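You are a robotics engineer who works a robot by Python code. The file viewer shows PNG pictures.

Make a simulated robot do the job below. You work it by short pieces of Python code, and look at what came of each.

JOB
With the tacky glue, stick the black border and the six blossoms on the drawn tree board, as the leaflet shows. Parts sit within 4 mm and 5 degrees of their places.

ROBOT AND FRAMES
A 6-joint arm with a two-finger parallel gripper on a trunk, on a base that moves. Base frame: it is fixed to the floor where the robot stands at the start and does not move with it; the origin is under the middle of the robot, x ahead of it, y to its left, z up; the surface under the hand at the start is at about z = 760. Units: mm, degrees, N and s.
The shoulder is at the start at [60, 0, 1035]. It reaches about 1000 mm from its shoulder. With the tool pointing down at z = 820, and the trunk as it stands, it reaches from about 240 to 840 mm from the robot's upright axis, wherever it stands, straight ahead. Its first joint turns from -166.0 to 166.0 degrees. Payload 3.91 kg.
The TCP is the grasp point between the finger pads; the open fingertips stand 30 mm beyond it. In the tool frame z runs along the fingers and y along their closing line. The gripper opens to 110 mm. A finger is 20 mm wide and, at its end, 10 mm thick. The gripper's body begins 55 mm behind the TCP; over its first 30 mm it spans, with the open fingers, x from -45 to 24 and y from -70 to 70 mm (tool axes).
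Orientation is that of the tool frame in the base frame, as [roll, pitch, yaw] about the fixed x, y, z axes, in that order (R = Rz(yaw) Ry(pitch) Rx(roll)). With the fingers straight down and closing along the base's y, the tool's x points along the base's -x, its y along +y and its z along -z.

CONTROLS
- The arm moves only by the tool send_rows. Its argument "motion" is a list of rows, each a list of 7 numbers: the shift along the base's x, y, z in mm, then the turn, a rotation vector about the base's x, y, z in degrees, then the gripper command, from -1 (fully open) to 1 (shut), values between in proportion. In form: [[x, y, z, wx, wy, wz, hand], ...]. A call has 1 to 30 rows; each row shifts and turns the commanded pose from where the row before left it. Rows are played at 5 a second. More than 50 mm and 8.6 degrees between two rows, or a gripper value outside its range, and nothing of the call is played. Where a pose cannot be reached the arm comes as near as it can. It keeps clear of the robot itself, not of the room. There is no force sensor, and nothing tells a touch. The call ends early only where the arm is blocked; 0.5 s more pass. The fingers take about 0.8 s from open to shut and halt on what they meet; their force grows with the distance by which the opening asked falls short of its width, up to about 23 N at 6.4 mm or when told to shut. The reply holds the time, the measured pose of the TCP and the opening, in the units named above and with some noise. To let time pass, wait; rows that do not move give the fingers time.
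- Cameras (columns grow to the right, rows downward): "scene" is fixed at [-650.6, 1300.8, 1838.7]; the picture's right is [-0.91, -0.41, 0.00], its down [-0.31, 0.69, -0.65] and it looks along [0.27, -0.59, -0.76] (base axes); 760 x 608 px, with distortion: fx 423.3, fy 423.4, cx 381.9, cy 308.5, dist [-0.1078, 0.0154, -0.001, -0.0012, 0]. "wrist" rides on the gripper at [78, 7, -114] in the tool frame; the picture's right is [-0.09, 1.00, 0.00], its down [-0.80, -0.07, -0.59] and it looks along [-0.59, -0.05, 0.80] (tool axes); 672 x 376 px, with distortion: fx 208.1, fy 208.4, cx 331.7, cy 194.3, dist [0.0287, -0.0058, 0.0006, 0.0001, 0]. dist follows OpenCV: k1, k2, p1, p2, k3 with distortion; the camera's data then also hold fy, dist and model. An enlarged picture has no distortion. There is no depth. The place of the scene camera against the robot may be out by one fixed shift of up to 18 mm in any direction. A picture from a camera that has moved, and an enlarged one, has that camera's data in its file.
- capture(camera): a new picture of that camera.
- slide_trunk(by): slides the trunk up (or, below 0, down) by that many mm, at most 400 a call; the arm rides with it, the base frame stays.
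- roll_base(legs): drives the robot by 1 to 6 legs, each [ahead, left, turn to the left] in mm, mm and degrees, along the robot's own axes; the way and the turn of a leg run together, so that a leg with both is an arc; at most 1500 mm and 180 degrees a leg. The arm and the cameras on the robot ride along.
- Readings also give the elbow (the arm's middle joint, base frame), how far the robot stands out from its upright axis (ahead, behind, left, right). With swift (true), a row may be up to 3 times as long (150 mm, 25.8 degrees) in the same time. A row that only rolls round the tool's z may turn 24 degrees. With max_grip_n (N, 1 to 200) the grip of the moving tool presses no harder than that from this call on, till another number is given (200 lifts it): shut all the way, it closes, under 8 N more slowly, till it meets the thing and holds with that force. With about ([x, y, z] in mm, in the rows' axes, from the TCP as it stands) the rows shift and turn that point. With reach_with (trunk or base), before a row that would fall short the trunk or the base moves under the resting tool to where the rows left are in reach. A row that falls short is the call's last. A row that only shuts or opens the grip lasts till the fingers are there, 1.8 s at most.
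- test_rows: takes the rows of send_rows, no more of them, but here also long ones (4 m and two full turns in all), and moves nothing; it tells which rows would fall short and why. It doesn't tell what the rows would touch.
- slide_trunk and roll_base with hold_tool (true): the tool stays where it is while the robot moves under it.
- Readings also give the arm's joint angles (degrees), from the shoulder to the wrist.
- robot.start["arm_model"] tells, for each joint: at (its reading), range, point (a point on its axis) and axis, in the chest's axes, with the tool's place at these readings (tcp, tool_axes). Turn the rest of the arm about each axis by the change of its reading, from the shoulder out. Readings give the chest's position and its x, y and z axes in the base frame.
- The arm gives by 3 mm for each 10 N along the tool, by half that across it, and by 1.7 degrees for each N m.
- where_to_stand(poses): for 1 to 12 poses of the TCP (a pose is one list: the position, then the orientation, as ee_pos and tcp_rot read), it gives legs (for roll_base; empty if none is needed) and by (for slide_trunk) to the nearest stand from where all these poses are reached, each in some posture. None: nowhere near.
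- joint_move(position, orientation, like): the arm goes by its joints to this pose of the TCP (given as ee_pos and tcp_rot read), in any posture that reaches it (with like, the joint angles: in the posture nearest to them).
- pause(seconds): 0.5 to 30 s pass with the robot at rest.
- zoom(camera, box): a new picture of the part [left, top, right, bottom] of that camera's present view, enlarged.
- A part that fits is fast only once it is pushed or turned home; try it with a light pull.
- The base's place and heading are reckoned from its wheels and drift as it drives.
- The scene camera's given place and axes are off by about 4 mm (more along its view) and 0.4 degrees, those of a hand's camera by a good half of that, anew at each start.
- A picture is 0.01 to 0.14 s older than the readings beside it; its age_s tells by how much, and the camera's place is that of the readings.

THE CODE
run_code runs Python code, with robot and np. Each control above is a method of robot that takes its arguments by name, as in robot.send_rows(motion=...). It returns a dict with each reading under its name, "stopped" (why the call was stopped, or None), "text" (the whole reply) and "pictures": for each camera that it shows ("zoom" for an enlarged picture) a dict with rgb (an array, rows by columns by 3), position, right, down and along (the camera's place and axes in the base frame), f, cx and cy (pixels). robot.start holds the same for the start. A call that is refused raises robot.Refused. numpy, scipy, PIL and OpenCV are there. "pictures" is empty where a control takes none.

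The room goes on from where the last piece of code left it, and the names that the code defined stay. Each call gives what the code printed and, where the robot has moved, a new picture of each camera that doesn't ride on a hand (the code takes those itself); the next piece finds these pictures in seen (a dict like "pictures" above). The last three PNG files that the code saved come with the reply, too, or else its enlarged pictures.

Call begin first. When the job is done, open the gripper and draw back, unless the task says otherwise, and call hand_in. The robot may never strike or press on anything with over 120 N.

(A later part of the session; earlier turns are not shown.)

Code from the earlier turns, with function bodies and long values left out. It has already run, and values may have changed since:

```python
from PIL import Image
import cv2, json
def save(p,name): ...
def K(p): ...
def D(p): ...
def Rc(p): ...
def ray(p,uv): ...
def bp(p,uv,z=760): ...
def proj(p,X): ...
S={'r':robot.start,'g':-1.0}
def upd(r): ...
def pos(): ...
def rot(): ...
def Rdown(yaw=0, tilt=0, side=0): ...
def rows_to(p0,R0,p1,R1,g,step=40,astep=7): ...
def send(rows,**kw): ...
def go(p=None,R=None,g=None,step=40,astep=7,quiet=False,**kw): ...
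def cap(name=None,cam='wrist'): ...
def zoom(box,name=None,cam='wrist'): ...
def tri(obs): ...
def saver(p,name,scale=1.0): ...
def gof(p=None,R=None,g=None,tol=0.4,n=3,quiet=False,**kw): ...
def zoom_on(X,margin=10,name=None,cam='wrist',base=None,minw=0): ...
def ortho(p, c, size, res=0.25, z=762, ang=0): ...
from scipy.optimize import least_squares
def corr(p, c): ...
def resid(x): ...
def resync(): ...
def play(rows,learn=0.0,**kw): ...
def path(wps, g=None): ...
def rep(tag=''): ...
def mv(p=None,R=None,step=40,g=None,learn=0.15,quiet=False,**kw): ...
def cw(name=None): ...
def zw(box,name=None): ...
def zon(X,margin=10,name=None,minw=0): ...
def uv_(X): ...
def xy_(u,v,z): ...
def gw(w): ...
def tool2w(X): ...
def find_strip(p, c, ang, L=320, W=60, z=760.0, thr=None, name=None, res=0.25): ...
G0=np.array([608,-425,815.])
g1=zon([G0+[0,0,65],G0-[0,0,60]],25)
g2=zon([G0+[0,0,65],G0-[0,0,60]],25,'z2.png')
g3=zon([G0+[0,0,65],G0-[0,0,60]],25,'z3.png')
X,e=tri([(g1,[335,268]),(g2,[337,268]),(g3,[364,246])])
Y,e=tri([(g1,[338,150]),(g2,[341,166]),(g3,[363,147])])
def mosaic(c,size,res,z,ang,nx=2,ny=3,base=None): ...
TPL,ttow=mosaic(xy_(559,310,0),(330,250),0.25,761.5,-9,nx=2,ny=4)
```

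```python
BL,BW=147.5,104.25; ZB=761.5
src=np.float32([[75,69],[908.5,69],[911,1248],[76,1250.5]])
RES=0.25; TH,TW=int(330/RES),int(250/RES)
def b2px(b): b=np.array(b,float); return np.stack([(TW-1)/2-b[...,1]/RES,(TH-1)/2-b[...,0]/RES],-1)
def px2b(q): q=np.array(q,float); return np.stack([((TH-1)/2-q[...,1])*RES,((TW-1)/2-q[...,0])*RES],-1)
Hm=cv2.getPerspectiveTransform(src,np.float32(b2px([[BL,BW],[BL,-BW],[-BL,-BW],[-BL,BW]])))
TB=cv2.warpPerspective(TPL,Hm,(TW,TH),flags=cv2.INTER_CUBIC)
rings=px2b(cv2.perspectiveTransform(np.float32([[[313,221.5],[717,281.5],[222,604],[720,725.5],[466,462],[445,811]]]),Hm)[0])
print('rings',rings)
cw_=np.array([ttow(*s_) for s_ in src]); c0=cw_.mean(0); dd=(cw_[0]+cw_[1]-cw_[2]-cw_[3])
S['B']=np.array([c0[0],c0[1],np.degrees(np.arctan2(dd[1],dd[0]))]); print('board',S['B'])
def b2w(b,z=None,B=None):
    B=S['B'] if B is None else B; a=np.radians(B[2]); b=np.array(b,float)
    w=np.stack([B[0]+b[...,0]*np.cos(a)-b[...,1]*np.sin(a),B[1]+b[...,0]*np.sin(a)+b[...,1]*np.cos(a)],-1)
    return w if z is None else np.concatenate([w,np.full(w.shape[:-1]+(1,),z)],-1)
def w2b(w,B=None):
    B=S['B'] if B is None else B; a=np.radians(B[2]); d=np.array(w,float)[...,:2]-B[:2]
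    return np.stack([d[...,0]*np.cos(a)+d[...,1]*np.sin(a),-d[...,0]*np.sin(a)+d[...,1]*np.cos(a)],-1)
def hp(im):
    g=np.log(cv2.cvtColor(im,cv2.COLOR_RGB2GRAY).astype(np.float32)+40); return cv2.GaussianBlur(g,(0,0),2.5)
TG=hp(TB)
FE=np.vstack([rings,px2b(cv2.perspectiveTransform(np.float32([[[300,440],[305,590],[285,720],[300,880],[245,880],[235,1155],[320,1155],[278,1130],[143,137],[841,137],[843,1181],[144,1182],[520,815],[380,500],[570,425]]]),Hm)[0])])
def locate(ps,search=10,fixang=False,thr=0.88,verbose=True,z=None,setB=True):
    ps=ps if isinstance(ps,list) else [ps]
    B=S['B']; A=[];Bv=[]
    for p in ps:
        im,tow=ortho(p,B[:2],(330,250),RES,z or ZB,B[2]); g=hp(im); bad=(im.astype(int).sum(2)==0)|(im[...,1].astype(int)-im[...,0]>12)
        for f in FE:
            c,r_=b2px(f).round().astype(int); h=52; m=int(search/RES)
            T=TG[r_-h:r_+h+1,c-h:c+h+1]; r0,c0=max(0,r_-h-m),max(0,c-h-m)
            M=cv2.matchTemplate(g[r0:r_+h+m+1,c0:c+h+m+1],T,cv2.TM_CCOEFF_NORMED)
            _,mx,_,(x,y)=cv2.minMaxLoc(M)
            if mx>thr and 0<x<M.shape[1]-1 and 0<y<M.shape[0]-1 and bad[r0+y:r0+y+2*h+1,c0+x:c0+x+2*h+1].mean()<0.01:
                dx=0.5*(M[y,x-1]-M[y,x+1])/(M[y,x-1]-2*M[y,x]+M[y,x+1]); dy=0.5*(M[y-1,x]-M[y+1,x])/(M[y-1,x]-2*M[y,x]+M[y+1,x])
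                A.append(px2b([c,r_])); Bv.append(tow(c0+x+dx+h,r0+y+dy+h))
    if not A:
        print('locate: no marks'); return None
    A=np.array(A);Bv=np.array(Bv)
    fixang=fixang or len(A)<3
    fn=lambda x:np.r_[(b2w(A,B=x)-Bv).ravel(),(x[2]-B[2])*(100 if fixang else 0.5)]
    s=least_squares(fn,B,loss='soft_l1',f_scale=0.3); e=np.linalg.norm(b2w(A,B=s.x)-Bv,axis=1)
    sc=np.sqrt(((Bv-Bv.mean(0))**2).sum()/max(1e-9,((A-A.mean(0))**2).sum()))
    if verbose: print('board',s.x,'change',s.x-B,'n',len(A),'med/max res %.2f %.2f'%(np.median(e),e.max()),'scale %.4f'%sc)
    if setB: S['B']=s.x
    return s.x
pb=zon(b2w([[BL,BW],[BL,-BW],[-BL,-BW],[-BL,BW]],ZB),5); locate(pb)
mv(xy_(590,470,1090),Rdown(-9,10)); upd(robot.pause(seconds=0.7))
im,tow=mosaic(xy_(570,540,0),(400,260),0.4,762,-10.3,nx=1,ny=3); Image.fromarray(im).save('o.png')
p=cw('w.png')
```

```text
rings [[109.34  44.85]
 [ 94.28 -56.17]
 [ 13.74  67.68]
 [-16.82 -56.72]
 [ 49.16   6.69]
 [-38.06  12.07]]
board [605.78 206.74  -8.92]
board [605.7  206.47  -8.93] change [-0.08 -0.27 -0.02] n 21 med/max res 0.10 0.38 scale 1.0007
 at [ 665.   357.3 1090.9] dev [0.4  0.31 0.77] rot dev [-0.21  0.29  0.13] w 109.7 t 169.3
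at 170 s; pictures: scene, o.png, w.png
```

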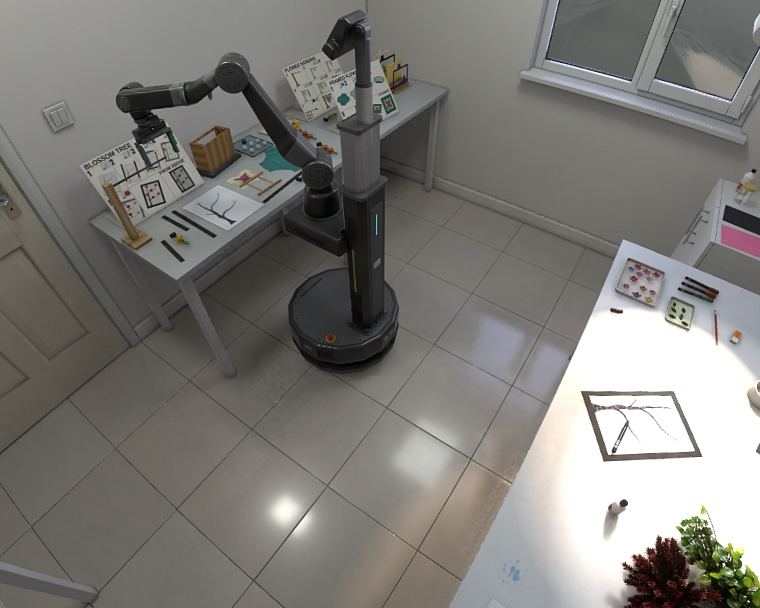

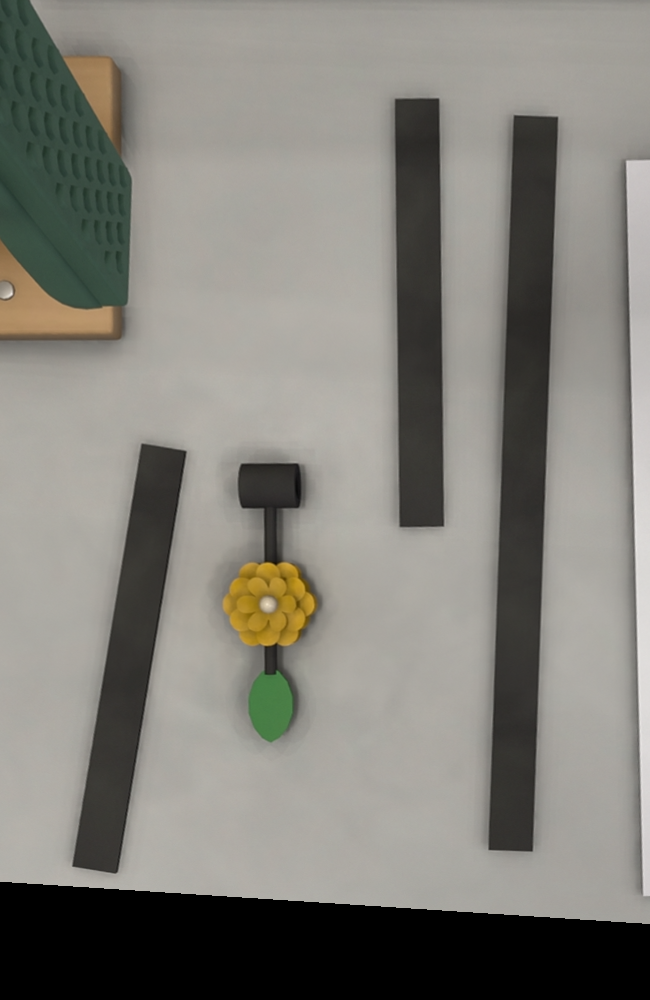

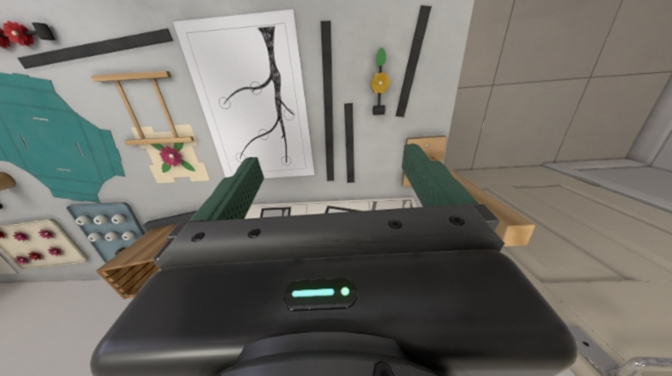

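```python
pz=zw([280,0,460,200])
STR={}
for nm,c,an,L in [('L2',tow(523,483),-12.2,320),('S1',tow(420,312),-9.7,200),('S2',tow(129,658),-19.5,200)]:
    STR[nm]=find_strip(pz,[*c,0],an,L=L,W=34,z=761.5); print(nm,STR[nm])
pz=zw([0,10,190,85]); STR['L1']=find_strip(pz,xy_(444,43,0),85,L=320,W=34,z=761.5); print(STR['L1'])
RG=Rdown(-30,-25)
print(robot.test_rows(motion=rows_to(S['cp'],S['cR'],[615,-430,845],RG,0.3,step=2000,astep=180))['text'])
mv([600,0,1050],Rdown(-20,-10))
zt=RG.apply([0,0,1]); print(zt)
mv([615,-430,940],RG,g=gw(50))
mv([615,-430,900],RG,step=20)
upd(robot.pause(seconds=0.5))
p=cw('w.png'); g4=zw([270,60,400,200],'z1.png')
print(proj(g4,[[615,-430,866],[615,-429,789]]))
```

```text
L2 {'A': array([793.26, 318.61]), 'B': array([505.77, 381.36]), 'ang': np.float64(-12.313239667647636), 'w': np.float64(17.5), 'L': np.float64(294.25057469721173), 'c': array([649.51, 349.98])}
S1 {'A': array([808.65, 364.22]), 'B': array([639.83, 392.95]), 'ang': np.float64(-9.660035016968994), 'w': np.float64(17.75), 'L': np.float64(171.25004165955954), 'c': array([724.24, 378.59])}
S2 {'A': array([689.44, 488.75]), 'B': array([527.92, 546.42]), 'ang': np.float64(-19.647800832732923), 'w': np.float64(18.25), 'L': np.float64(171.50057061584863), 'c': array([608.68, 517.58])}
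{'A': array([461.75, 114.5 ]), 'B': array([ 435.53, -180.34]), 'ang': np.float64(84.91702931131924), 'w': np.float64(18.75), 'L': np.float64(296.00031036034056), 'c': array([448.64, -32.92])}
every row is in reach
 at [ 602.8   -2.  1050.8] dev [ 2.38 -1.7   0.68] rot dev [ 0.13 -0.14  0.11] w 109.7 t 172.6
[ 0.37 -0.21 -0.91]
 at [ 616.2 -431.   937.4] dev [ 1.02 -0.85 -2.21] rot dev [ 0.06  0.26 -0.04] w 50.0 t 176.3
 at [ 615.8 -430.2  898.3] dev [ 0.68 -0.17 -1.45] rot dev [ 0.06  0.26 -0.04] w 50.0 t 177.2
[[319.53 231.55]
 [315.02  52.93]]
at 178 s; pictures: scene, w.png, z1.png
```

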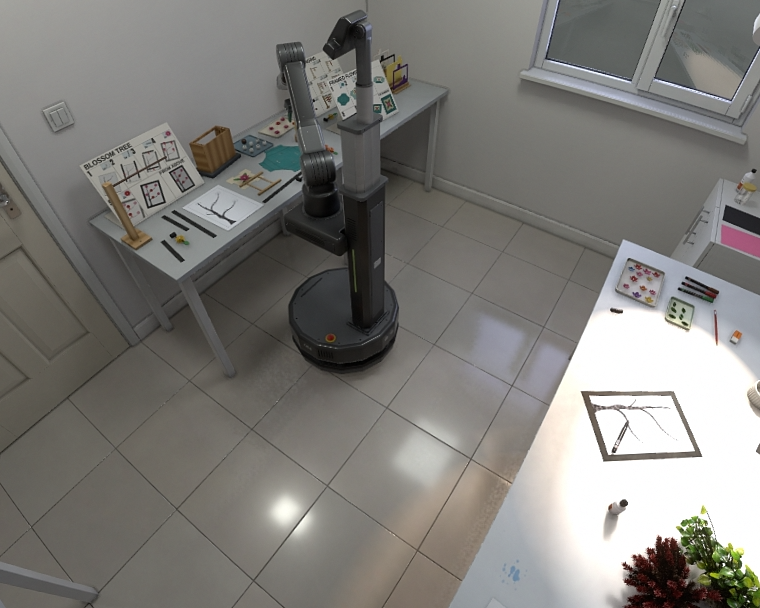

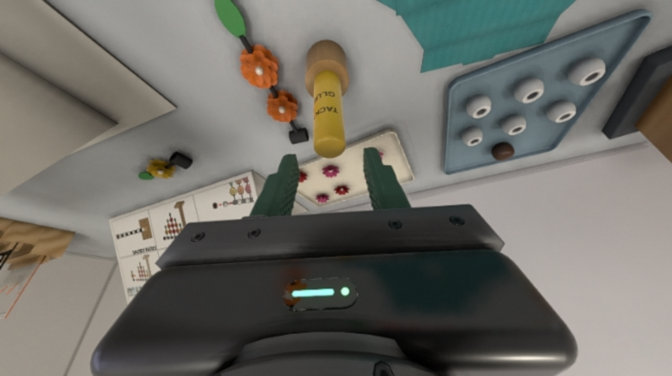

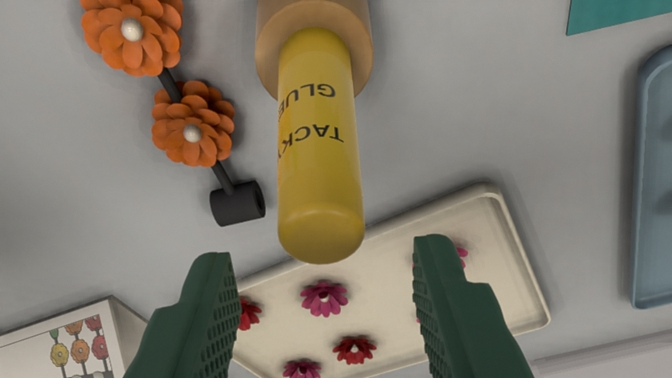

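```python
mv([615.2,-430,842],RG,step=15)
gpre=zw([270,60,400,220],'z1.png')
r=play([[0,0,0,0,0,0,gw(32)]])
r=play([[0,0,0,0,0,0,1.0]],max_grip_n=4); upd(robot.pause(seconds=0.6)); rep('gripped')
GPOSE=(pos().copy(),rot(),S['cp'].copy(),S['cR'])
g5=zw([270,60,400,220],'z2.png')
r=play([[0,0,5,0,0,0,1.0]]*4+[[0,0,10,0,0,0,1.0]]*3); rep()
g6=zw([270,20,400,180],'z3.png')
```

```text
at [ 615.7 -428.9  841.7] dev [ 0.43  0.94 -0.26] rot dev [ 0.13  0.22 -0.08] w 50.0 t 178.8
gripped at [ 616.1 -429.7  840.8] dev [ 0.83  0.13 -1.16] rot dev [ 0.06 -0.08 -0.04] w 23.8 t 182.6
 at [ 614.9 -429.2  891.8] dev [-0.38  0.63 -0.16] rot dev [ 0.06 -0.08 -0.04] w 23.8 t 184.5
at 184 s; pictures: scene, z1.png, z2.png, z3.png
```

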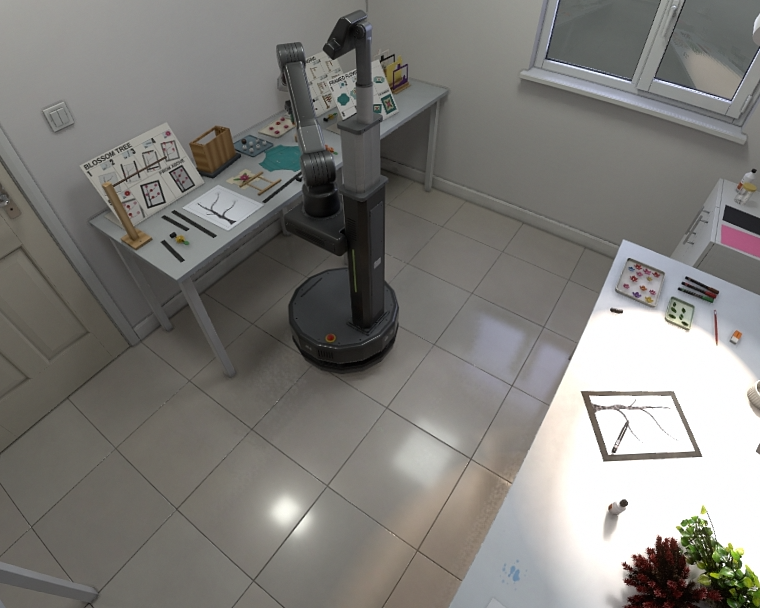

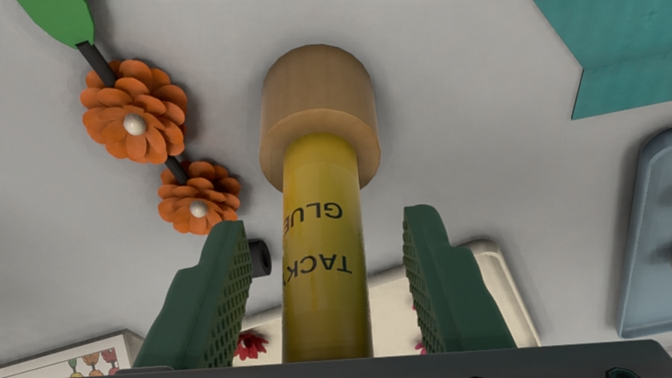

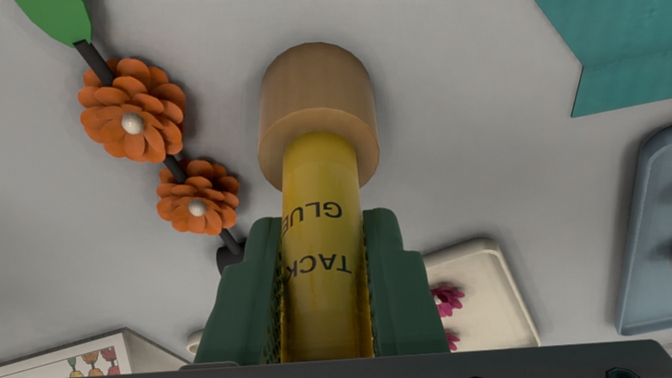

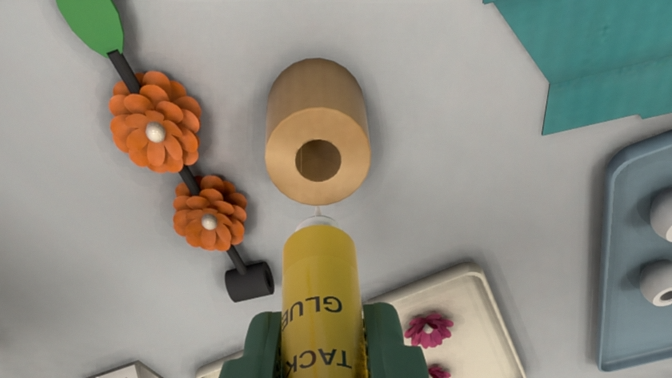

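```python
HOLE=bp(g6,[[318,160]],790); print('hole',HOLE, np.linalg.norm(np.diff(bp(g6,[[295,160],[341,160]],790),axis=0)))
RD=Rdown(-9,-25)
mv([600,-380,930],RG,step=30)
mv(b2w([0,-95.3],900),RD,step=40)
upd(robot.pause(seconds=0.5))
g7=zw([300,85,356,135],'z1.png')
bs=cap(cam='scene'); u0=proj(bs,pos()+[0,0,-40]); 
s7=zoom([u0[0]-35,u0[1]-28,u0[0]+35,u0[1]+28],'z2.png',cam='scene')
print(proj(g7,[pos()+[0,0,-k] for k in (50,60,70,80)]))
print(proj(s7,[pos()+[0,0,-k] for k in (-26,0,50,60,70,80)]))
```

```text
hole [ 617.46 -429.86  790.  ] 17.192026376278772
 at [ 598.9 -381.3  927.1] dev [-0.93 -1.11 -2.47] rot dev [ 0.07 -0.04 -0.05] w 23.8 t 185.5
 at [590.7 111.2 900.2] dev [-0.17 -0.95  0.17] rot dev [ 0.12  0.24 -0.05] w 23.8 t 189.2
[[345.05 339.56]
 [342.   269.78]
 [339.12 203.98]
 [336.41 141.84]]
[[338.59 162.87]
 [356.39 221.22]
 [389.53 329.81]
 [395.99 350.98]
 [402.4  371.97]
 [408.75 392.78]]
at 190 s; pictures: scene, z1.png, z2.png
```

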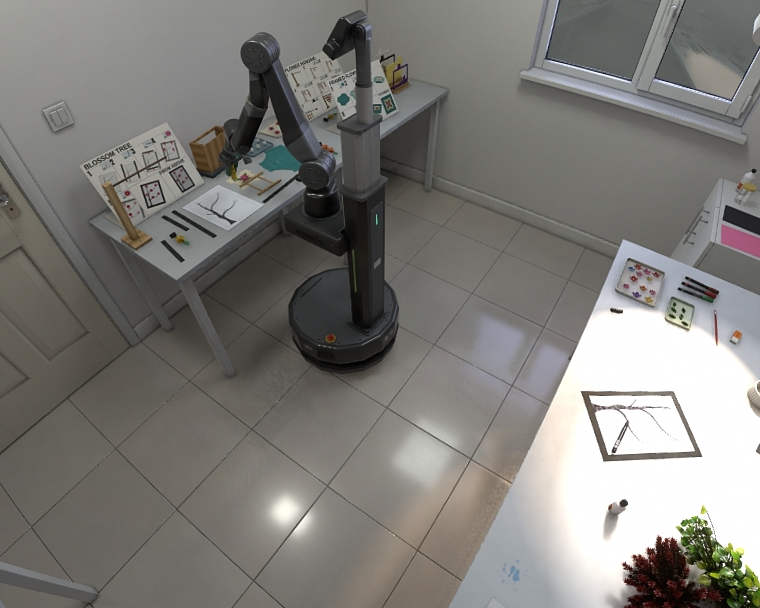

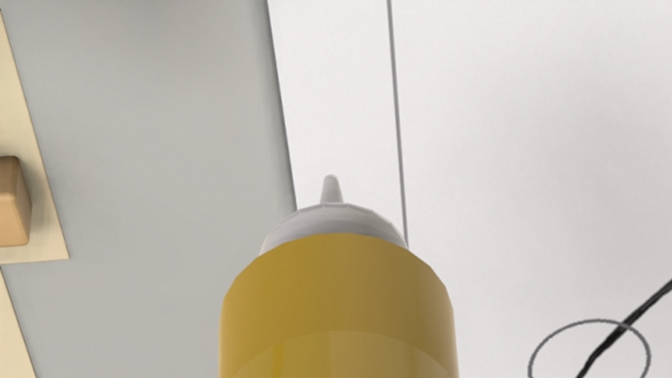

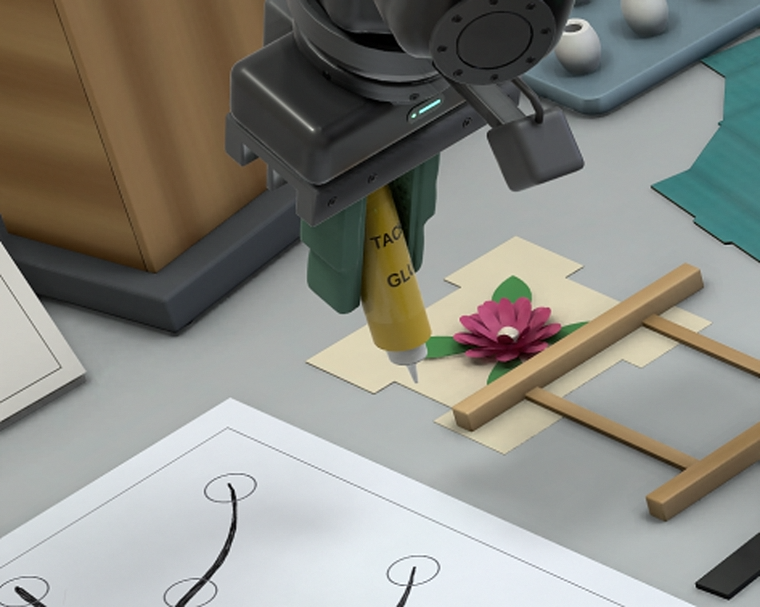

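```python
dr=ray(g7,[330.5,177])[0]; o=g7['position']; fw=np.array([np.cos(np.radians(-9)),np.sin(np.radians(-9)),0])
t=((pos()-o)@fw)/(dr@fw); tip=o+t*dr; print(tip-pos()); NZ=rot().inv().apply(tip-pos()); print(NZ)
def nozzle(): return pos()+rot().apply(NZ)
def tcp_for(b,h,R=None): R=R or RD; return b2w(b,ZB+h)-R.apply(NZ)
locate(zw([300,0,560,170]))
mv(tcp_for([-125,-95.3],25),RD,step=30)
mv(tcp_for([-125,-95.3],3.5),RD,step=6)
print('nozzle',w2b(nozzle()),nozzle()[2]-ZB)
zw([300,85,356,135],'z1.png')
r=play([[0,0,0,0,0,0,1.0]]*3,max_grip_n=9); rep()
zw([300,85,356,135],'z2.png')
r=play([[0,0,0,0,0,0,1.0]],max_grip_n=4); rep()
zw([300,85,356,135],'z3.png');
```

```text
[ -0.13  -0.8  -74.38]
[31.08 -0.81 67.58]
board [607.18 203.32  -8.97] change [ 1.48 -3.15 -0.03] n 11 med/max res 0.26 0.91 scale 0.9939
 at [468.7 129.8 859.7] dev [ 0.09  0.23 -1.  ] rot dev [ 0.   -0.   -0.08] w 23.8 t 191.3
 at [469.4 131.6 842. ] dev [0.69 1.76 2.23] rot dev [-0.61  0.1  -0.12] w 23.8 t 192.4
nozzle [-124.53  -94.07] 6.135379387442185
 at [468.9 131.4 842.4] dev [0.19 1.56 2.63] rot dev [-0.61  0.1  -0.12] w 23.7 t 193.1
 at [469.4 131.5 842. ] dev [0.69 1.66 2.23] rot dev [-0.61  0.1  -0.12] w 23.8 t 193.8
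at 194 s; pictures: scene, z1.png, z2.png, z3.png
```

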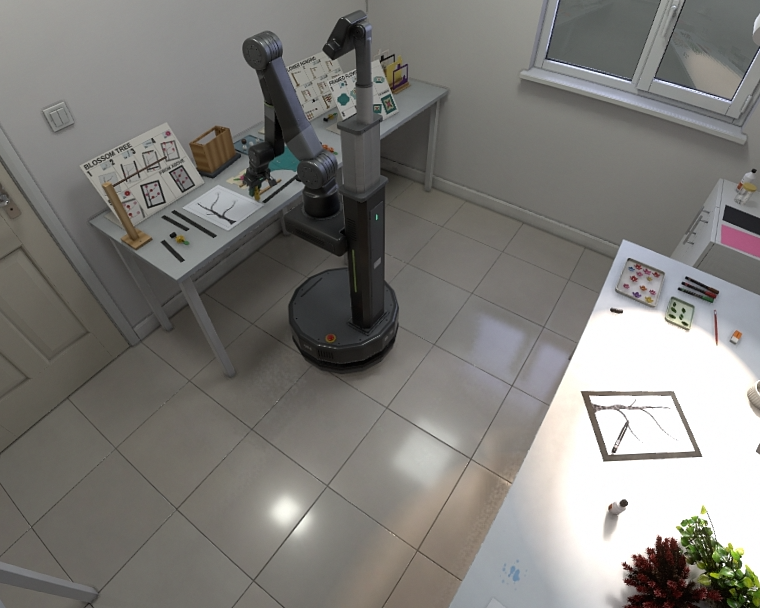

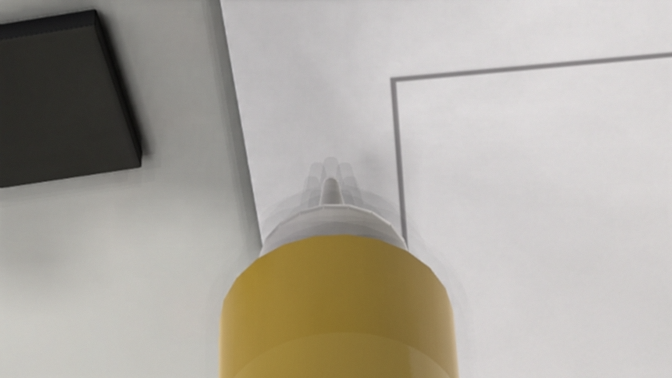

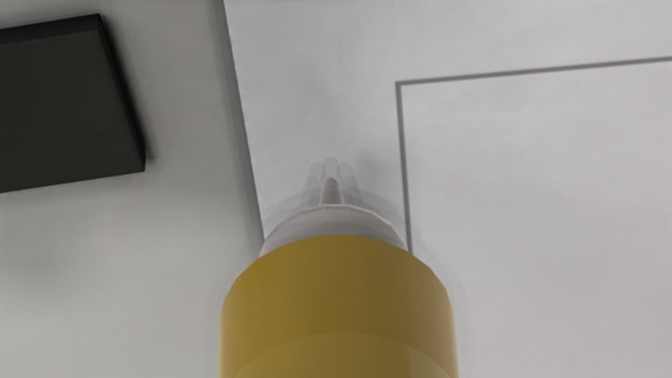

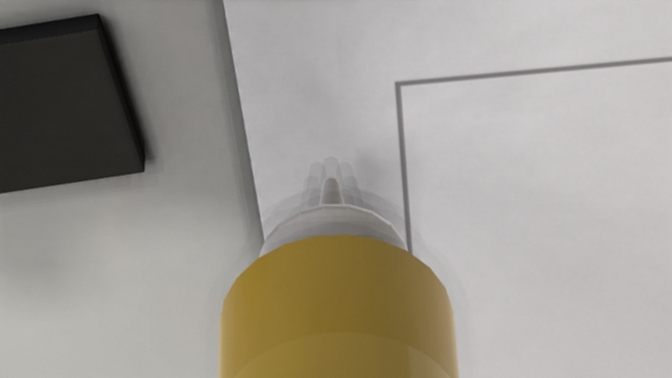

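```python
r=play([[0,0,0,0,0,0,1.0]]*4,max_grip_n=15); rep()
zw([300,85,356,135],'z1.png')
r=play([[0,0,0,0,0,0,1.0]],max_grip_n=4); rep()
zw([300,85,356,135],'z2.png');
```

```text
at [469.3 131.3 842.2] dev [0.59 1.46 2.43] rot dev [-0.61  0.1  -0.12] w 23.6 t 194.9
 at [467.8 130.7 840.5] dev [-0.91  0.86  0.73] rot dev [-0.5   0.18 -0.27] w 23.9 t 195.5
at 196 s; pictures: scene, z1.png, z2.png
```

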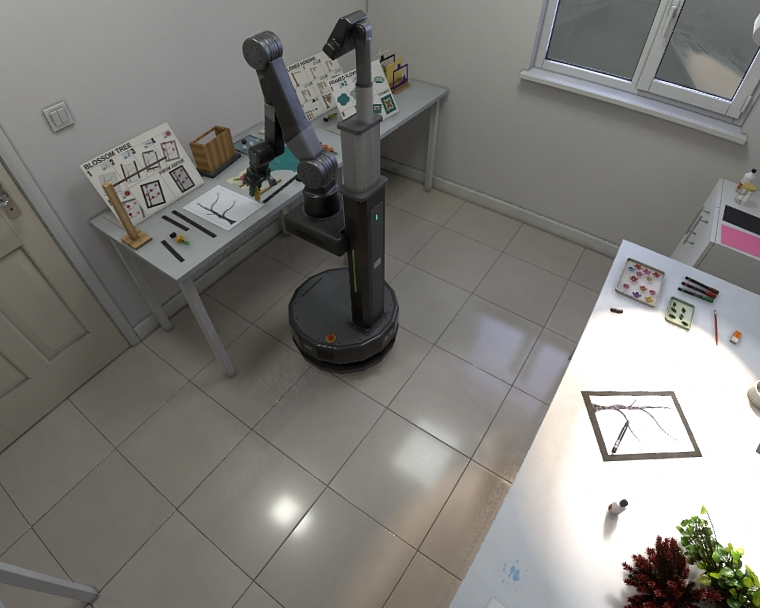

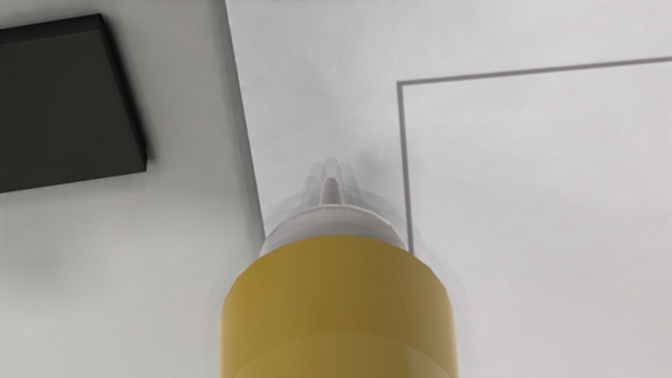

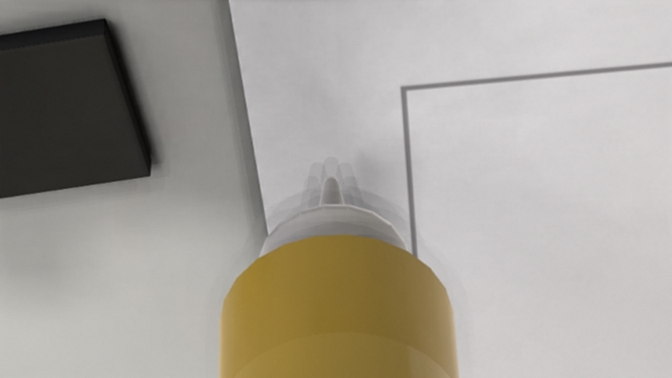

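```python
r=play([[0,0,0,0,0,0,1.0]]*6,max_grip_n=200); rep()
zw([300,85,356,135],'z1.png')
r=play([[0,0,0,0,0,0,1.0]],max_grip_n=12); rep()
r=play([[0,0,10,0,0,0,1.0]]); rep()
zw([300,75,356,125],'z2.png');
```

```text
at [469.7 130.6 842.1] dev [0.99 0.76 2.33] rot dev [-0.5   0.18 -0.27] w 23.2 t 196.8
 at [470.1 130.7 841.7] dev [1.39 0.86 1.93] rot dev [-0.5   0.18 -0.27] w 23.2 t 197.4
 at [469.3 130.2 851.1] dev [0.59 0.36 1.33] rot dev [-0.5   0.18 -0.27] w 23.3 t 198.1
at 198 s; pictures: scene, z1.png, z2.png
```

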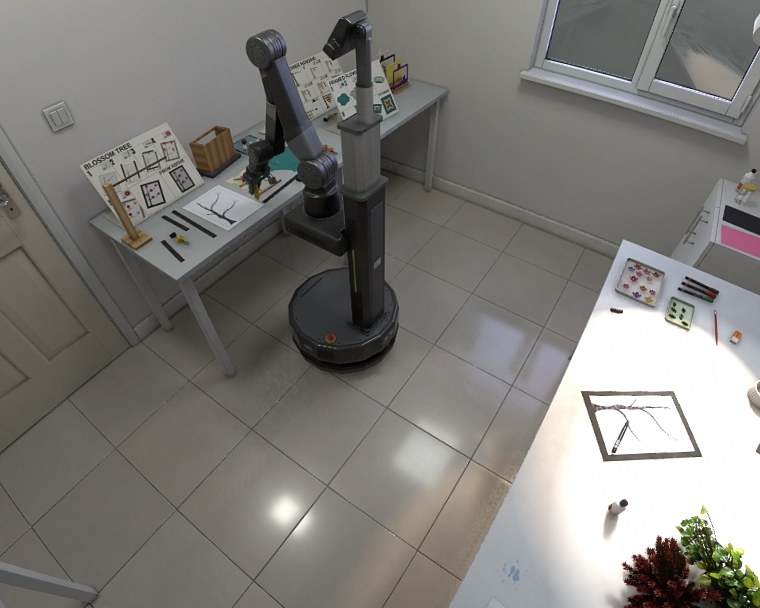

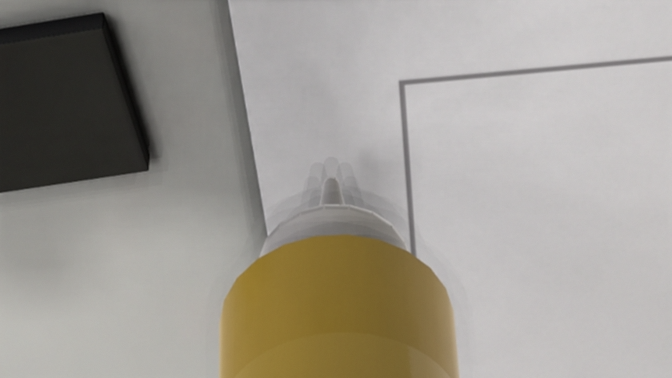

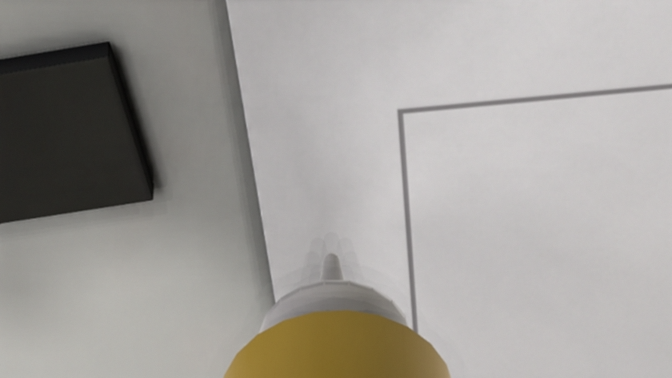

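```python
r=play([[0,0,-5,0,0,0,1.0]]*2,max_grip_n=20)
for i in range(6):
    r=play([[0,0,-1.3,0,0,0,1.0]]); print('cmd h %.1f'%(S['cp'][2]+S['cR'].apply(NZ)[2]-ZB),'meas h %.1f'%(nozzle()[2]-ZB),w2b(nozzle()),r['clock'])
    if pos()[2]-S['cp'][2]>3.2: break
zw([300,75,356,125],'z1.png')
r=play([[0,0,6,0,0,0,1.0]]*2); rep()
zw([300,75,356,125],'z2.png');
```

```text
cmd h 2.6 meas h 6.3 [-124.12  -93.99] 199.4
 at [468.6 130.8 852.2] dev [-0.11  0.96  1.73] rot dev [-0.4   0.27 -0.13] w 23.3 t 200.0
at 200 s; pictures: scene, z1.png, z2.png
```

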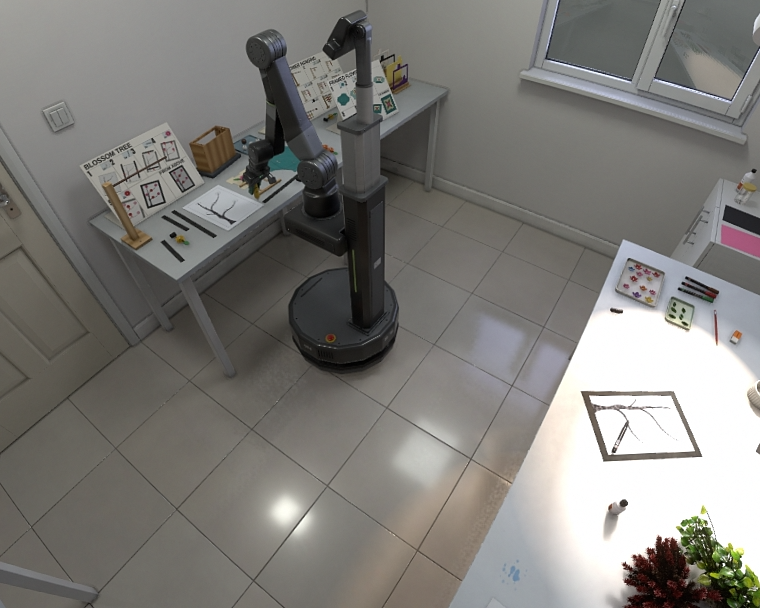

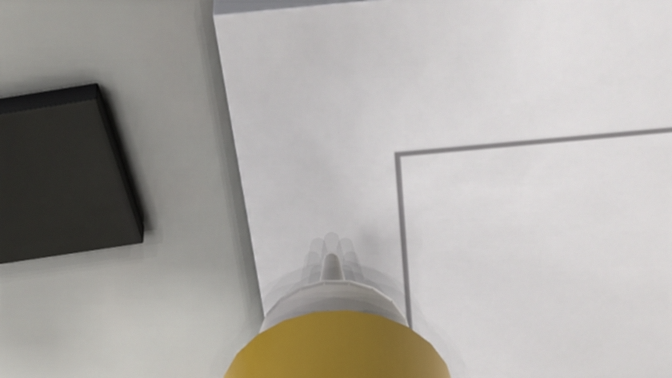

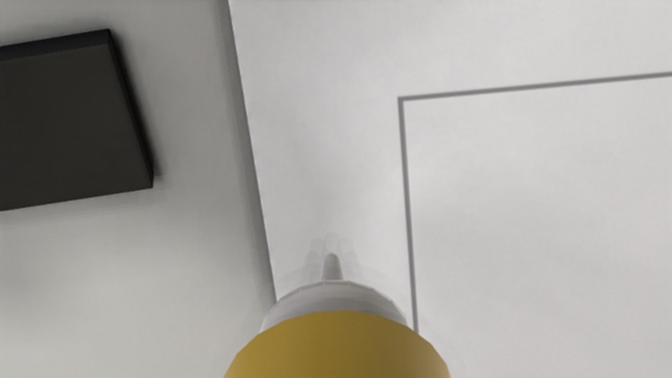

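```python
S['cp']=S['cp']+[0.3,0.8,1.7]
r=play([[0,0,-6,0,0,0,1.0]]*2)
for i in range(7):
    r=play([[0,0,-1.5,0,0,0,1.0]]); print('cmd h %.1f'%(S['cp'][2]+S['cR'].apply(NZ)[2]-ZB),'meas h %.1f'%(nozzle()[2]-ZB),w2b(nozzle()),r['clock'])
    if pos()[2]-S['cp'][2]>2.8: break
zw([300,75,356,125],'z1.png')
r=play([[0,0,7,0,0,0,1.0]]*2); rep()
zw([300,75,356,125],'z2.png');
```

```text
cmd h 2.8 meas h 3.7 [-123.99  -94.47] 201.4
cmd h 1.3 meas h 3.3 [-125.78  -94.65] 201.9
cmd h -0.2 meas h 1.1 [-124.91  -93.81] 202.6
cmd h -1.7 meas h -1.3 [-125.71  -93.95] 203.3
cmd h -3.2 meas h -0.6 [-125.62  -94.72] 203.7
cmd h -4.7 meas h -0.7 [-125.5   -94.63] 204.1
 at [469.7 130.9 845.9] dev [0.69 0.26 0.73] rot dev [-0.59  0.19 -0.22] w 23.3 t 204.8
at 205 s; pictures: scene, z1.png, z2.png
```

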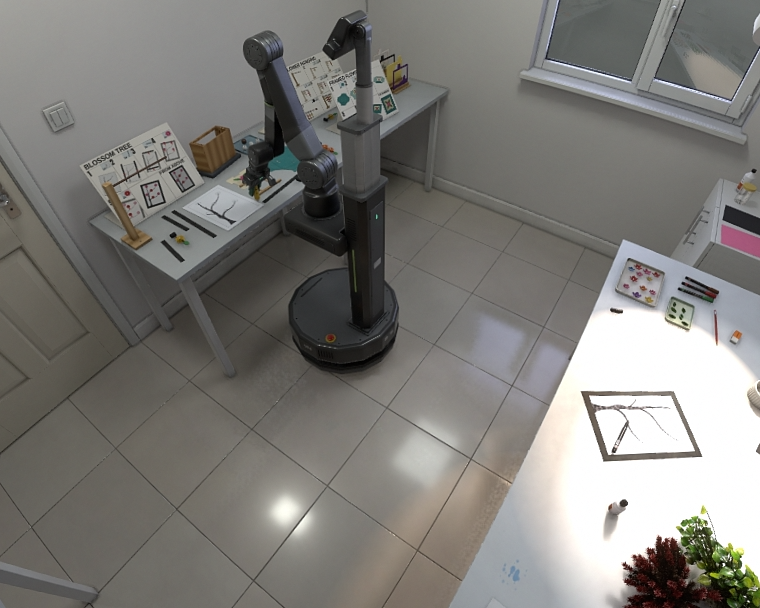

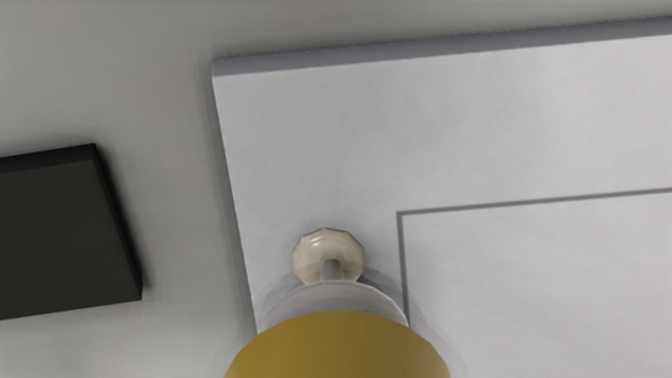

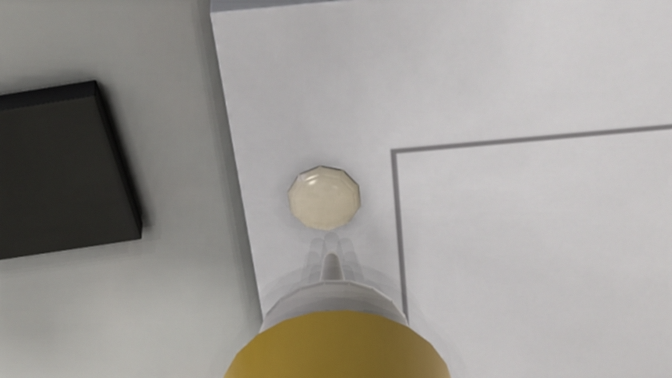

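```python
DABS=[(np.array([-125.,-95.3]),203.0)]
def dab(b,R=None,hc=-3.0,hold=3):
    R=R or RD
    rows=path([(tcp_for(b,9,R),R,35)])+[[0,0,0,0,0,0,1.0]]
    play(rows,learn=0.1)
    dz=(hc-9)
    play([[0,0,dz*0.5,0,0,0,1.0],[0,0,dz*0.3,0,0,0,1.0],[0,0,dz*0.2,0,0,0,1.0]]+[[0,0,0,0,0,0,1.0]]*hold)
    nb=w2b(nozzle()); h=nozzle()[2]-ZB; t=S['r']['clock']
    play([[0,0,-dz*0.5,0,0,0,1.0],[0,0,-dz*0.5+3,0,0,0,1.0]])
    DABS.append((np.array(b,float),t)); print('dab',b,'at',nb,'h %.1f'%h,'t',t)
    return zw([300,70,356,120])
def sheet(ps,name,cols=3,sc=0.6):
    ims=[cv2.resize(p['rgb'].astype(np.uint8) if isinstance(p,dict) else p,None,fx=sc,fy=sc,interpolation=cv2.INTER_AREA) for p in ps]
    while len(ims)%cols: ims.append(np.zeros_like(ims[0]))
    Image.fromarray(np.vstack([np.hstack(ims[i:i+cols]) for i in range(0,len(ims),cols)])).save(name)
out=[dab([x,-95.3]) for x in (-75,-25,25,75,125)]
sheet(out,'o.png')
```

```text
dab [-75, -95.3] at [-74.52 -94.87] h -1.4 t 207.0
dab [-25, -95.3] at [-25.3  -95.59] h -1.5 t 209.9
dab [25, -95.3] at [ 25.06 -95.36] h -1.0 t 213.1
dab [75, -95.3] at [ 73.9  -96.49] h -2.3 t 216.2
dab [125, -95.3] at [126.21 -95.15] h -1.8 t 219.2
at 220 s; pictures: scene, o.png
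```

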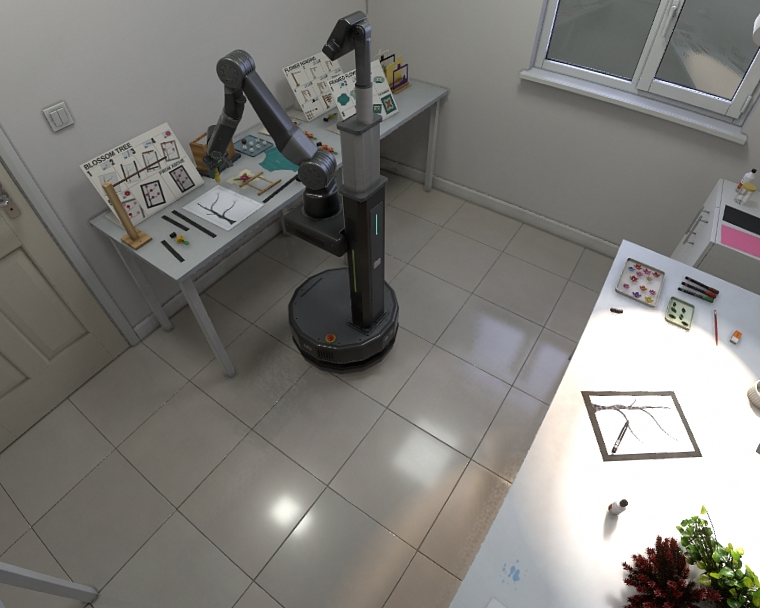

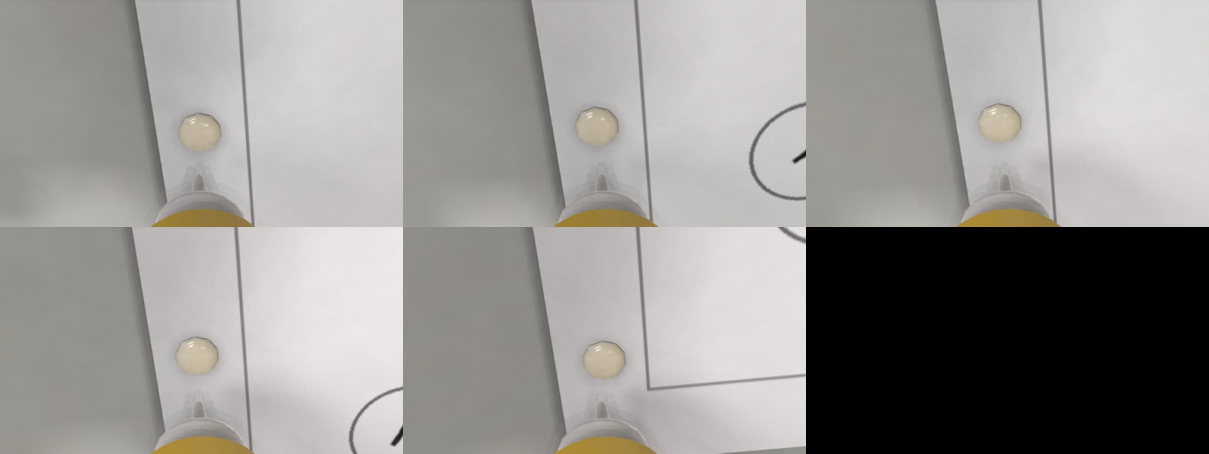

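```python
def find_hole(p):
    im,tow=ortho(p,HOLE[:2],(30,30),0.15,790,0); g=im.astype(float)
    v=g[...,0]; thr=0.5*(np.percentile(v,8)+np.percentile(v,60))
    m=(v<thr).astype(np.uint8); n,lab,st,ce=cv2.connectedComponentsWithStats(m)
    k=lab[100,100]
    if k==0: return None
    cnt=max(cv2.findContours((lab==k).astype(np.uint8),cv2.RETR_EXTERNAL,cv2.CHAIN_APPROX_NONE)[0],key=len)
    (x,y),(a,b),_=cv2.fitEllipse(cnt); return tow(x,y),a*0.15,b*0.15
H0=find_hole(g6); print(H0)
gp0=GPOSE[0]
play(path([(S['cp']+[0,0,40],None,40),([600,-380,925],RG,45),(gp0+[0,0,51],RG,30)])+[[0,0,0,0,0,0,1.0]],learn=0.2,max_grip_n=8); rep()
q=zw([270,20,400,180],'z1.png'); H1=find_hole(q); print(H1)
dxy=H1[0]-H0[0]; print(dxy)
if np.linalg.norm(dxy)<5:
    tg=gp0+np.r_[dxy,0]
    mv(tg+[0,0,12],RG,step=12,learn=0.1); print(pos()-tg)
    q2=zw([270,60,400,220],'z2.png')
```

```text
(array([ 617.63, -430.11]), 16.978137588500974, 16.996742248535156)
 at [ 615.9 -429.3  892.7] dev [-0.16  0.32  0.72] rot dev [-0.25  0.15 -0.3 ] w 23.7 t 224.5
(array([ 617.04, -429.83]), 17.029370498657226, 17.070136642456053)
[-0.58  0.28]
 at [ 616.4 -427.9  853.5] dev [0.8  1.37 0.63] rot dev [-0.28  0.16 -0.33] w 23.7 t 225.6
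[ 0.88  1.52 12.7 ]
at 226 s; pictures: scene, z1.png, z2.png
```

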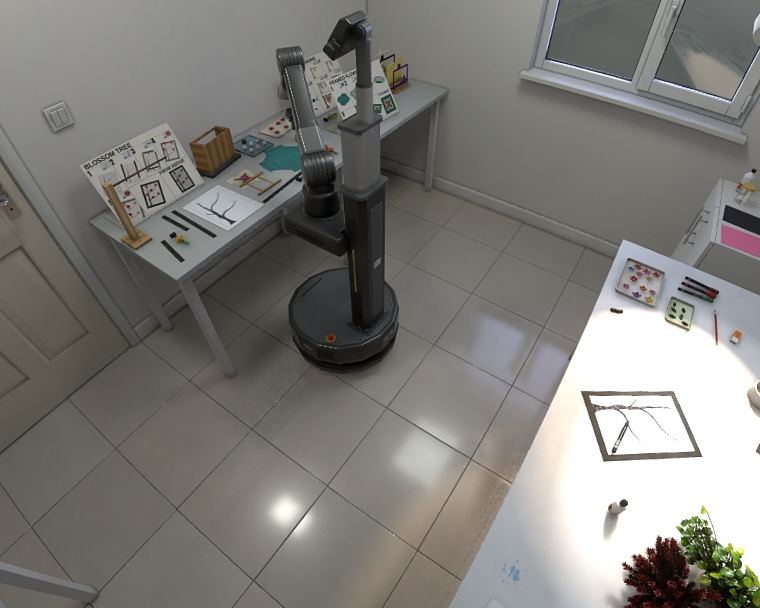

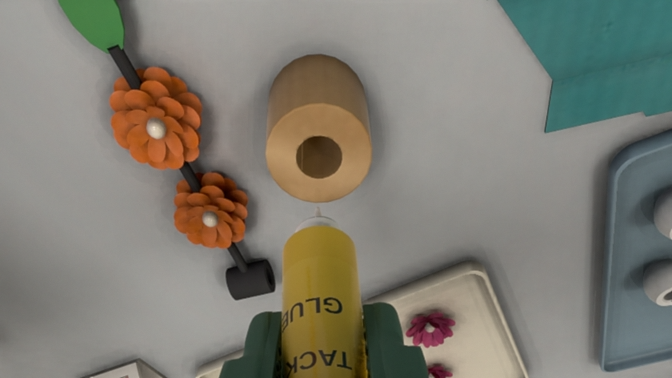

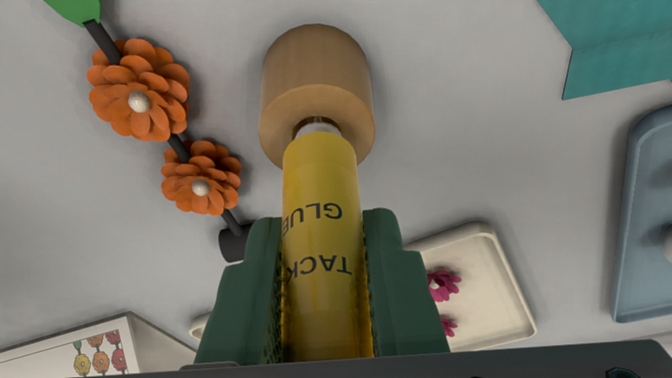

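```python
e=pos()-tg
play([[-e[0]*0.7,-e[1]*0.7,-3,0,0,0,1.0],[0,0,-3,0,0,0,1.0],[0,0,-3,0,0,0,1.0],[0,0,-3.3,0,0,0,1.0]],max_grip_n=5); rep(); print(pos()-tg)
q2=zw([270,60,400,220]); sheet([q2,g5],'o.png',2,1.0)
```

```text
at [ 614.9 -429.1  840.9] dev [-0.09  1.24  0.33] rot dev [-0.15  0.2  -0.19] w 23.8 t 226.7
[-0.62  0.32  0.1 ]
at 227 s; pictures: scene, o.png
```

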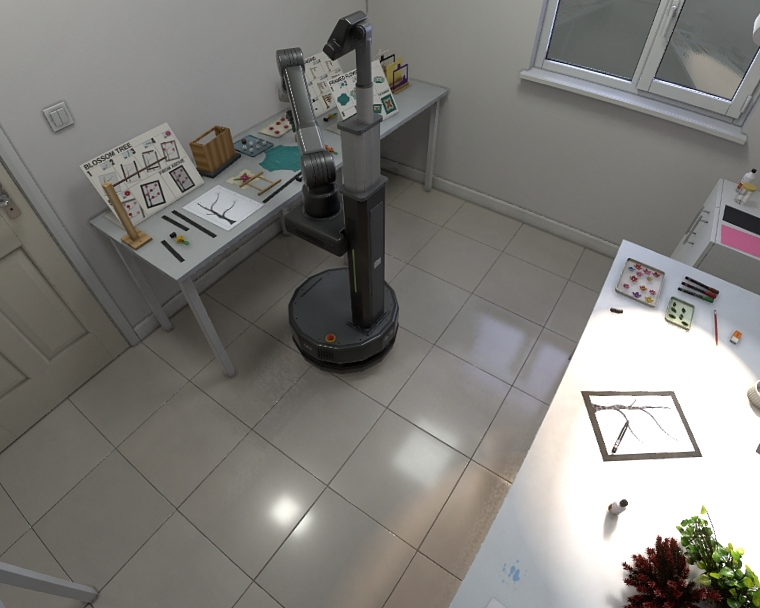

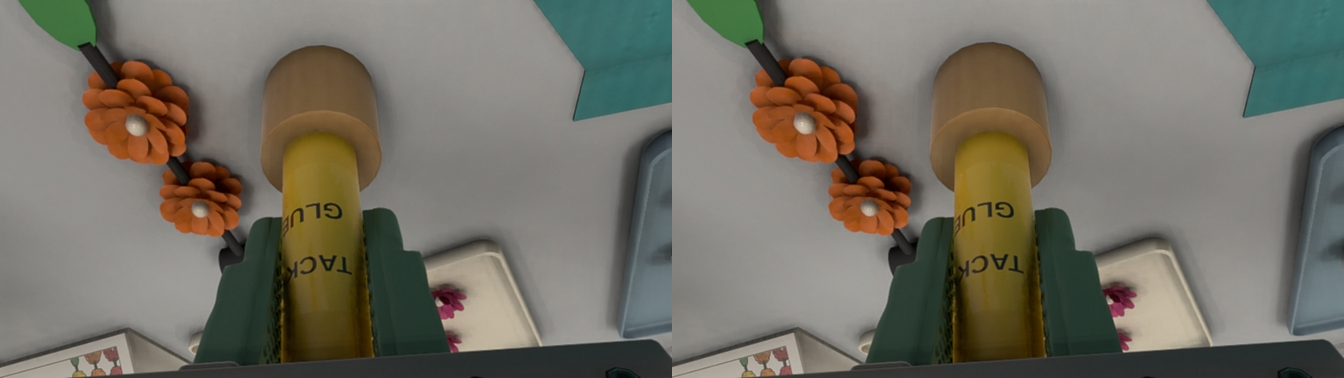

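```python
play([[0,0,0,0,0,0,gw(46)]])
play(path([(S['cp']+[0,0,75],None,30)]),learn=0.1)
gq=zw([270,20,400,180],'z1.png')
def dirv(a): return np.array([np.cos(np.radians(a)),np.sin(np.radians(a))])
def pick_strip(end,yaw,off=80,opening=36,via=None,force=14):
    # end: the strip's end on the camera's side; yaw: direction from this end along the strip
    gp=np.array(end)+off*dirv(yaw)
    play(path((via or [])+[([*gp,850],Rdown(yaw),45),([*gp,812],Rdown(yaw),25)],g=gw(opening))+[[0,0,0,0,0,0,gw(opening)]],learn=0.2)
    q=zw([170,0,490,180])
    s_=find_strip(q,[*(np.array(end)+dirv(yaw)*(off/2+5)),0],yaw,L=off+40,W=32,z=761.7,res=0.2)
    print('seen end',s_['B'],'was',end,'ang %.2f'%s_['ang'],'w',s_['w'],'L %.1f'%s_['L'])
    if np.linalg.norm(s_['B']-end)>7 or abs(s_['ang']-yaw)>3 or abs(s_['w']-18)>1.5:
        save(q,'bad.png'); raise Exception('strip not where expected')
    yaw=s_['ang']; gp=s_['B']+off*dirv(yaw)
    play(path([([*gp,795],Rdown(yaw),10),([*gp,788.3],Rdown(yaw),3.5)])); rep('down')
    play([[0,0,0,0,0,0,1.0]],max_grip_n=force); rep('shut')
    if not 15.5<S['r']['width']<19.5:
        play([[0,0,0,0,0,0,1.0]]*3); rep('shut')
    play([[0,0,4,0,0,0,1.0]]*2+[[0,0,12,0,0,0,1.0]]*2); rep('up')
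    return zw([170,0,490,215])
def inhand(q,off=80,back=None):
    # strip in the tool frame: work in a frame in which the tool points down at yaw 0 with the TCP at (0,0,790)
    Rr=Rdown(0)*rot().inv(); v=dict(q); v['position']=Rr.apply(np.array(q['position'])-pos())+[0,0,790]
    for k in ('right','down','along'): v[k]=Rr.apply(q[k])
    s_=find_strip(v,[-off/2-15,0,0],0,L=off+10,W=30,z=762,res=0.2)
    return s_
q=pick_strip(STR['L1']['A'],STR['L1']['ang']-180,via=[([560,-250,930],Rdown(-50,-10),45)]); save(q,'z2.png')
ih=inhand(q); print(ih)
```

```text
seen end [458.6  107.15] was [461.75 114.5 ] ang -95.00 w 17.6 L 97.4
Traceback (most recent call last):
  File "code48", line 28, in <module>
    q=pick_strip(STR['L1']['A'],STR['L1']['ang']-180,via=[([560,-250,930],Rdown(-50,-10),45)]); save(q,'z2.png')
  File "code48", line 14, in pick_strip
    save(q,'bad.png'); raise Exception('strip not where expected')
                       ^^^^^^^^^^^^^^^^^^^^^^^^^^^^^^^^^^^^^^^^^^^
Exception: strip not where expected
at 232 s; pictures: scene, z1.png, bad.png
```

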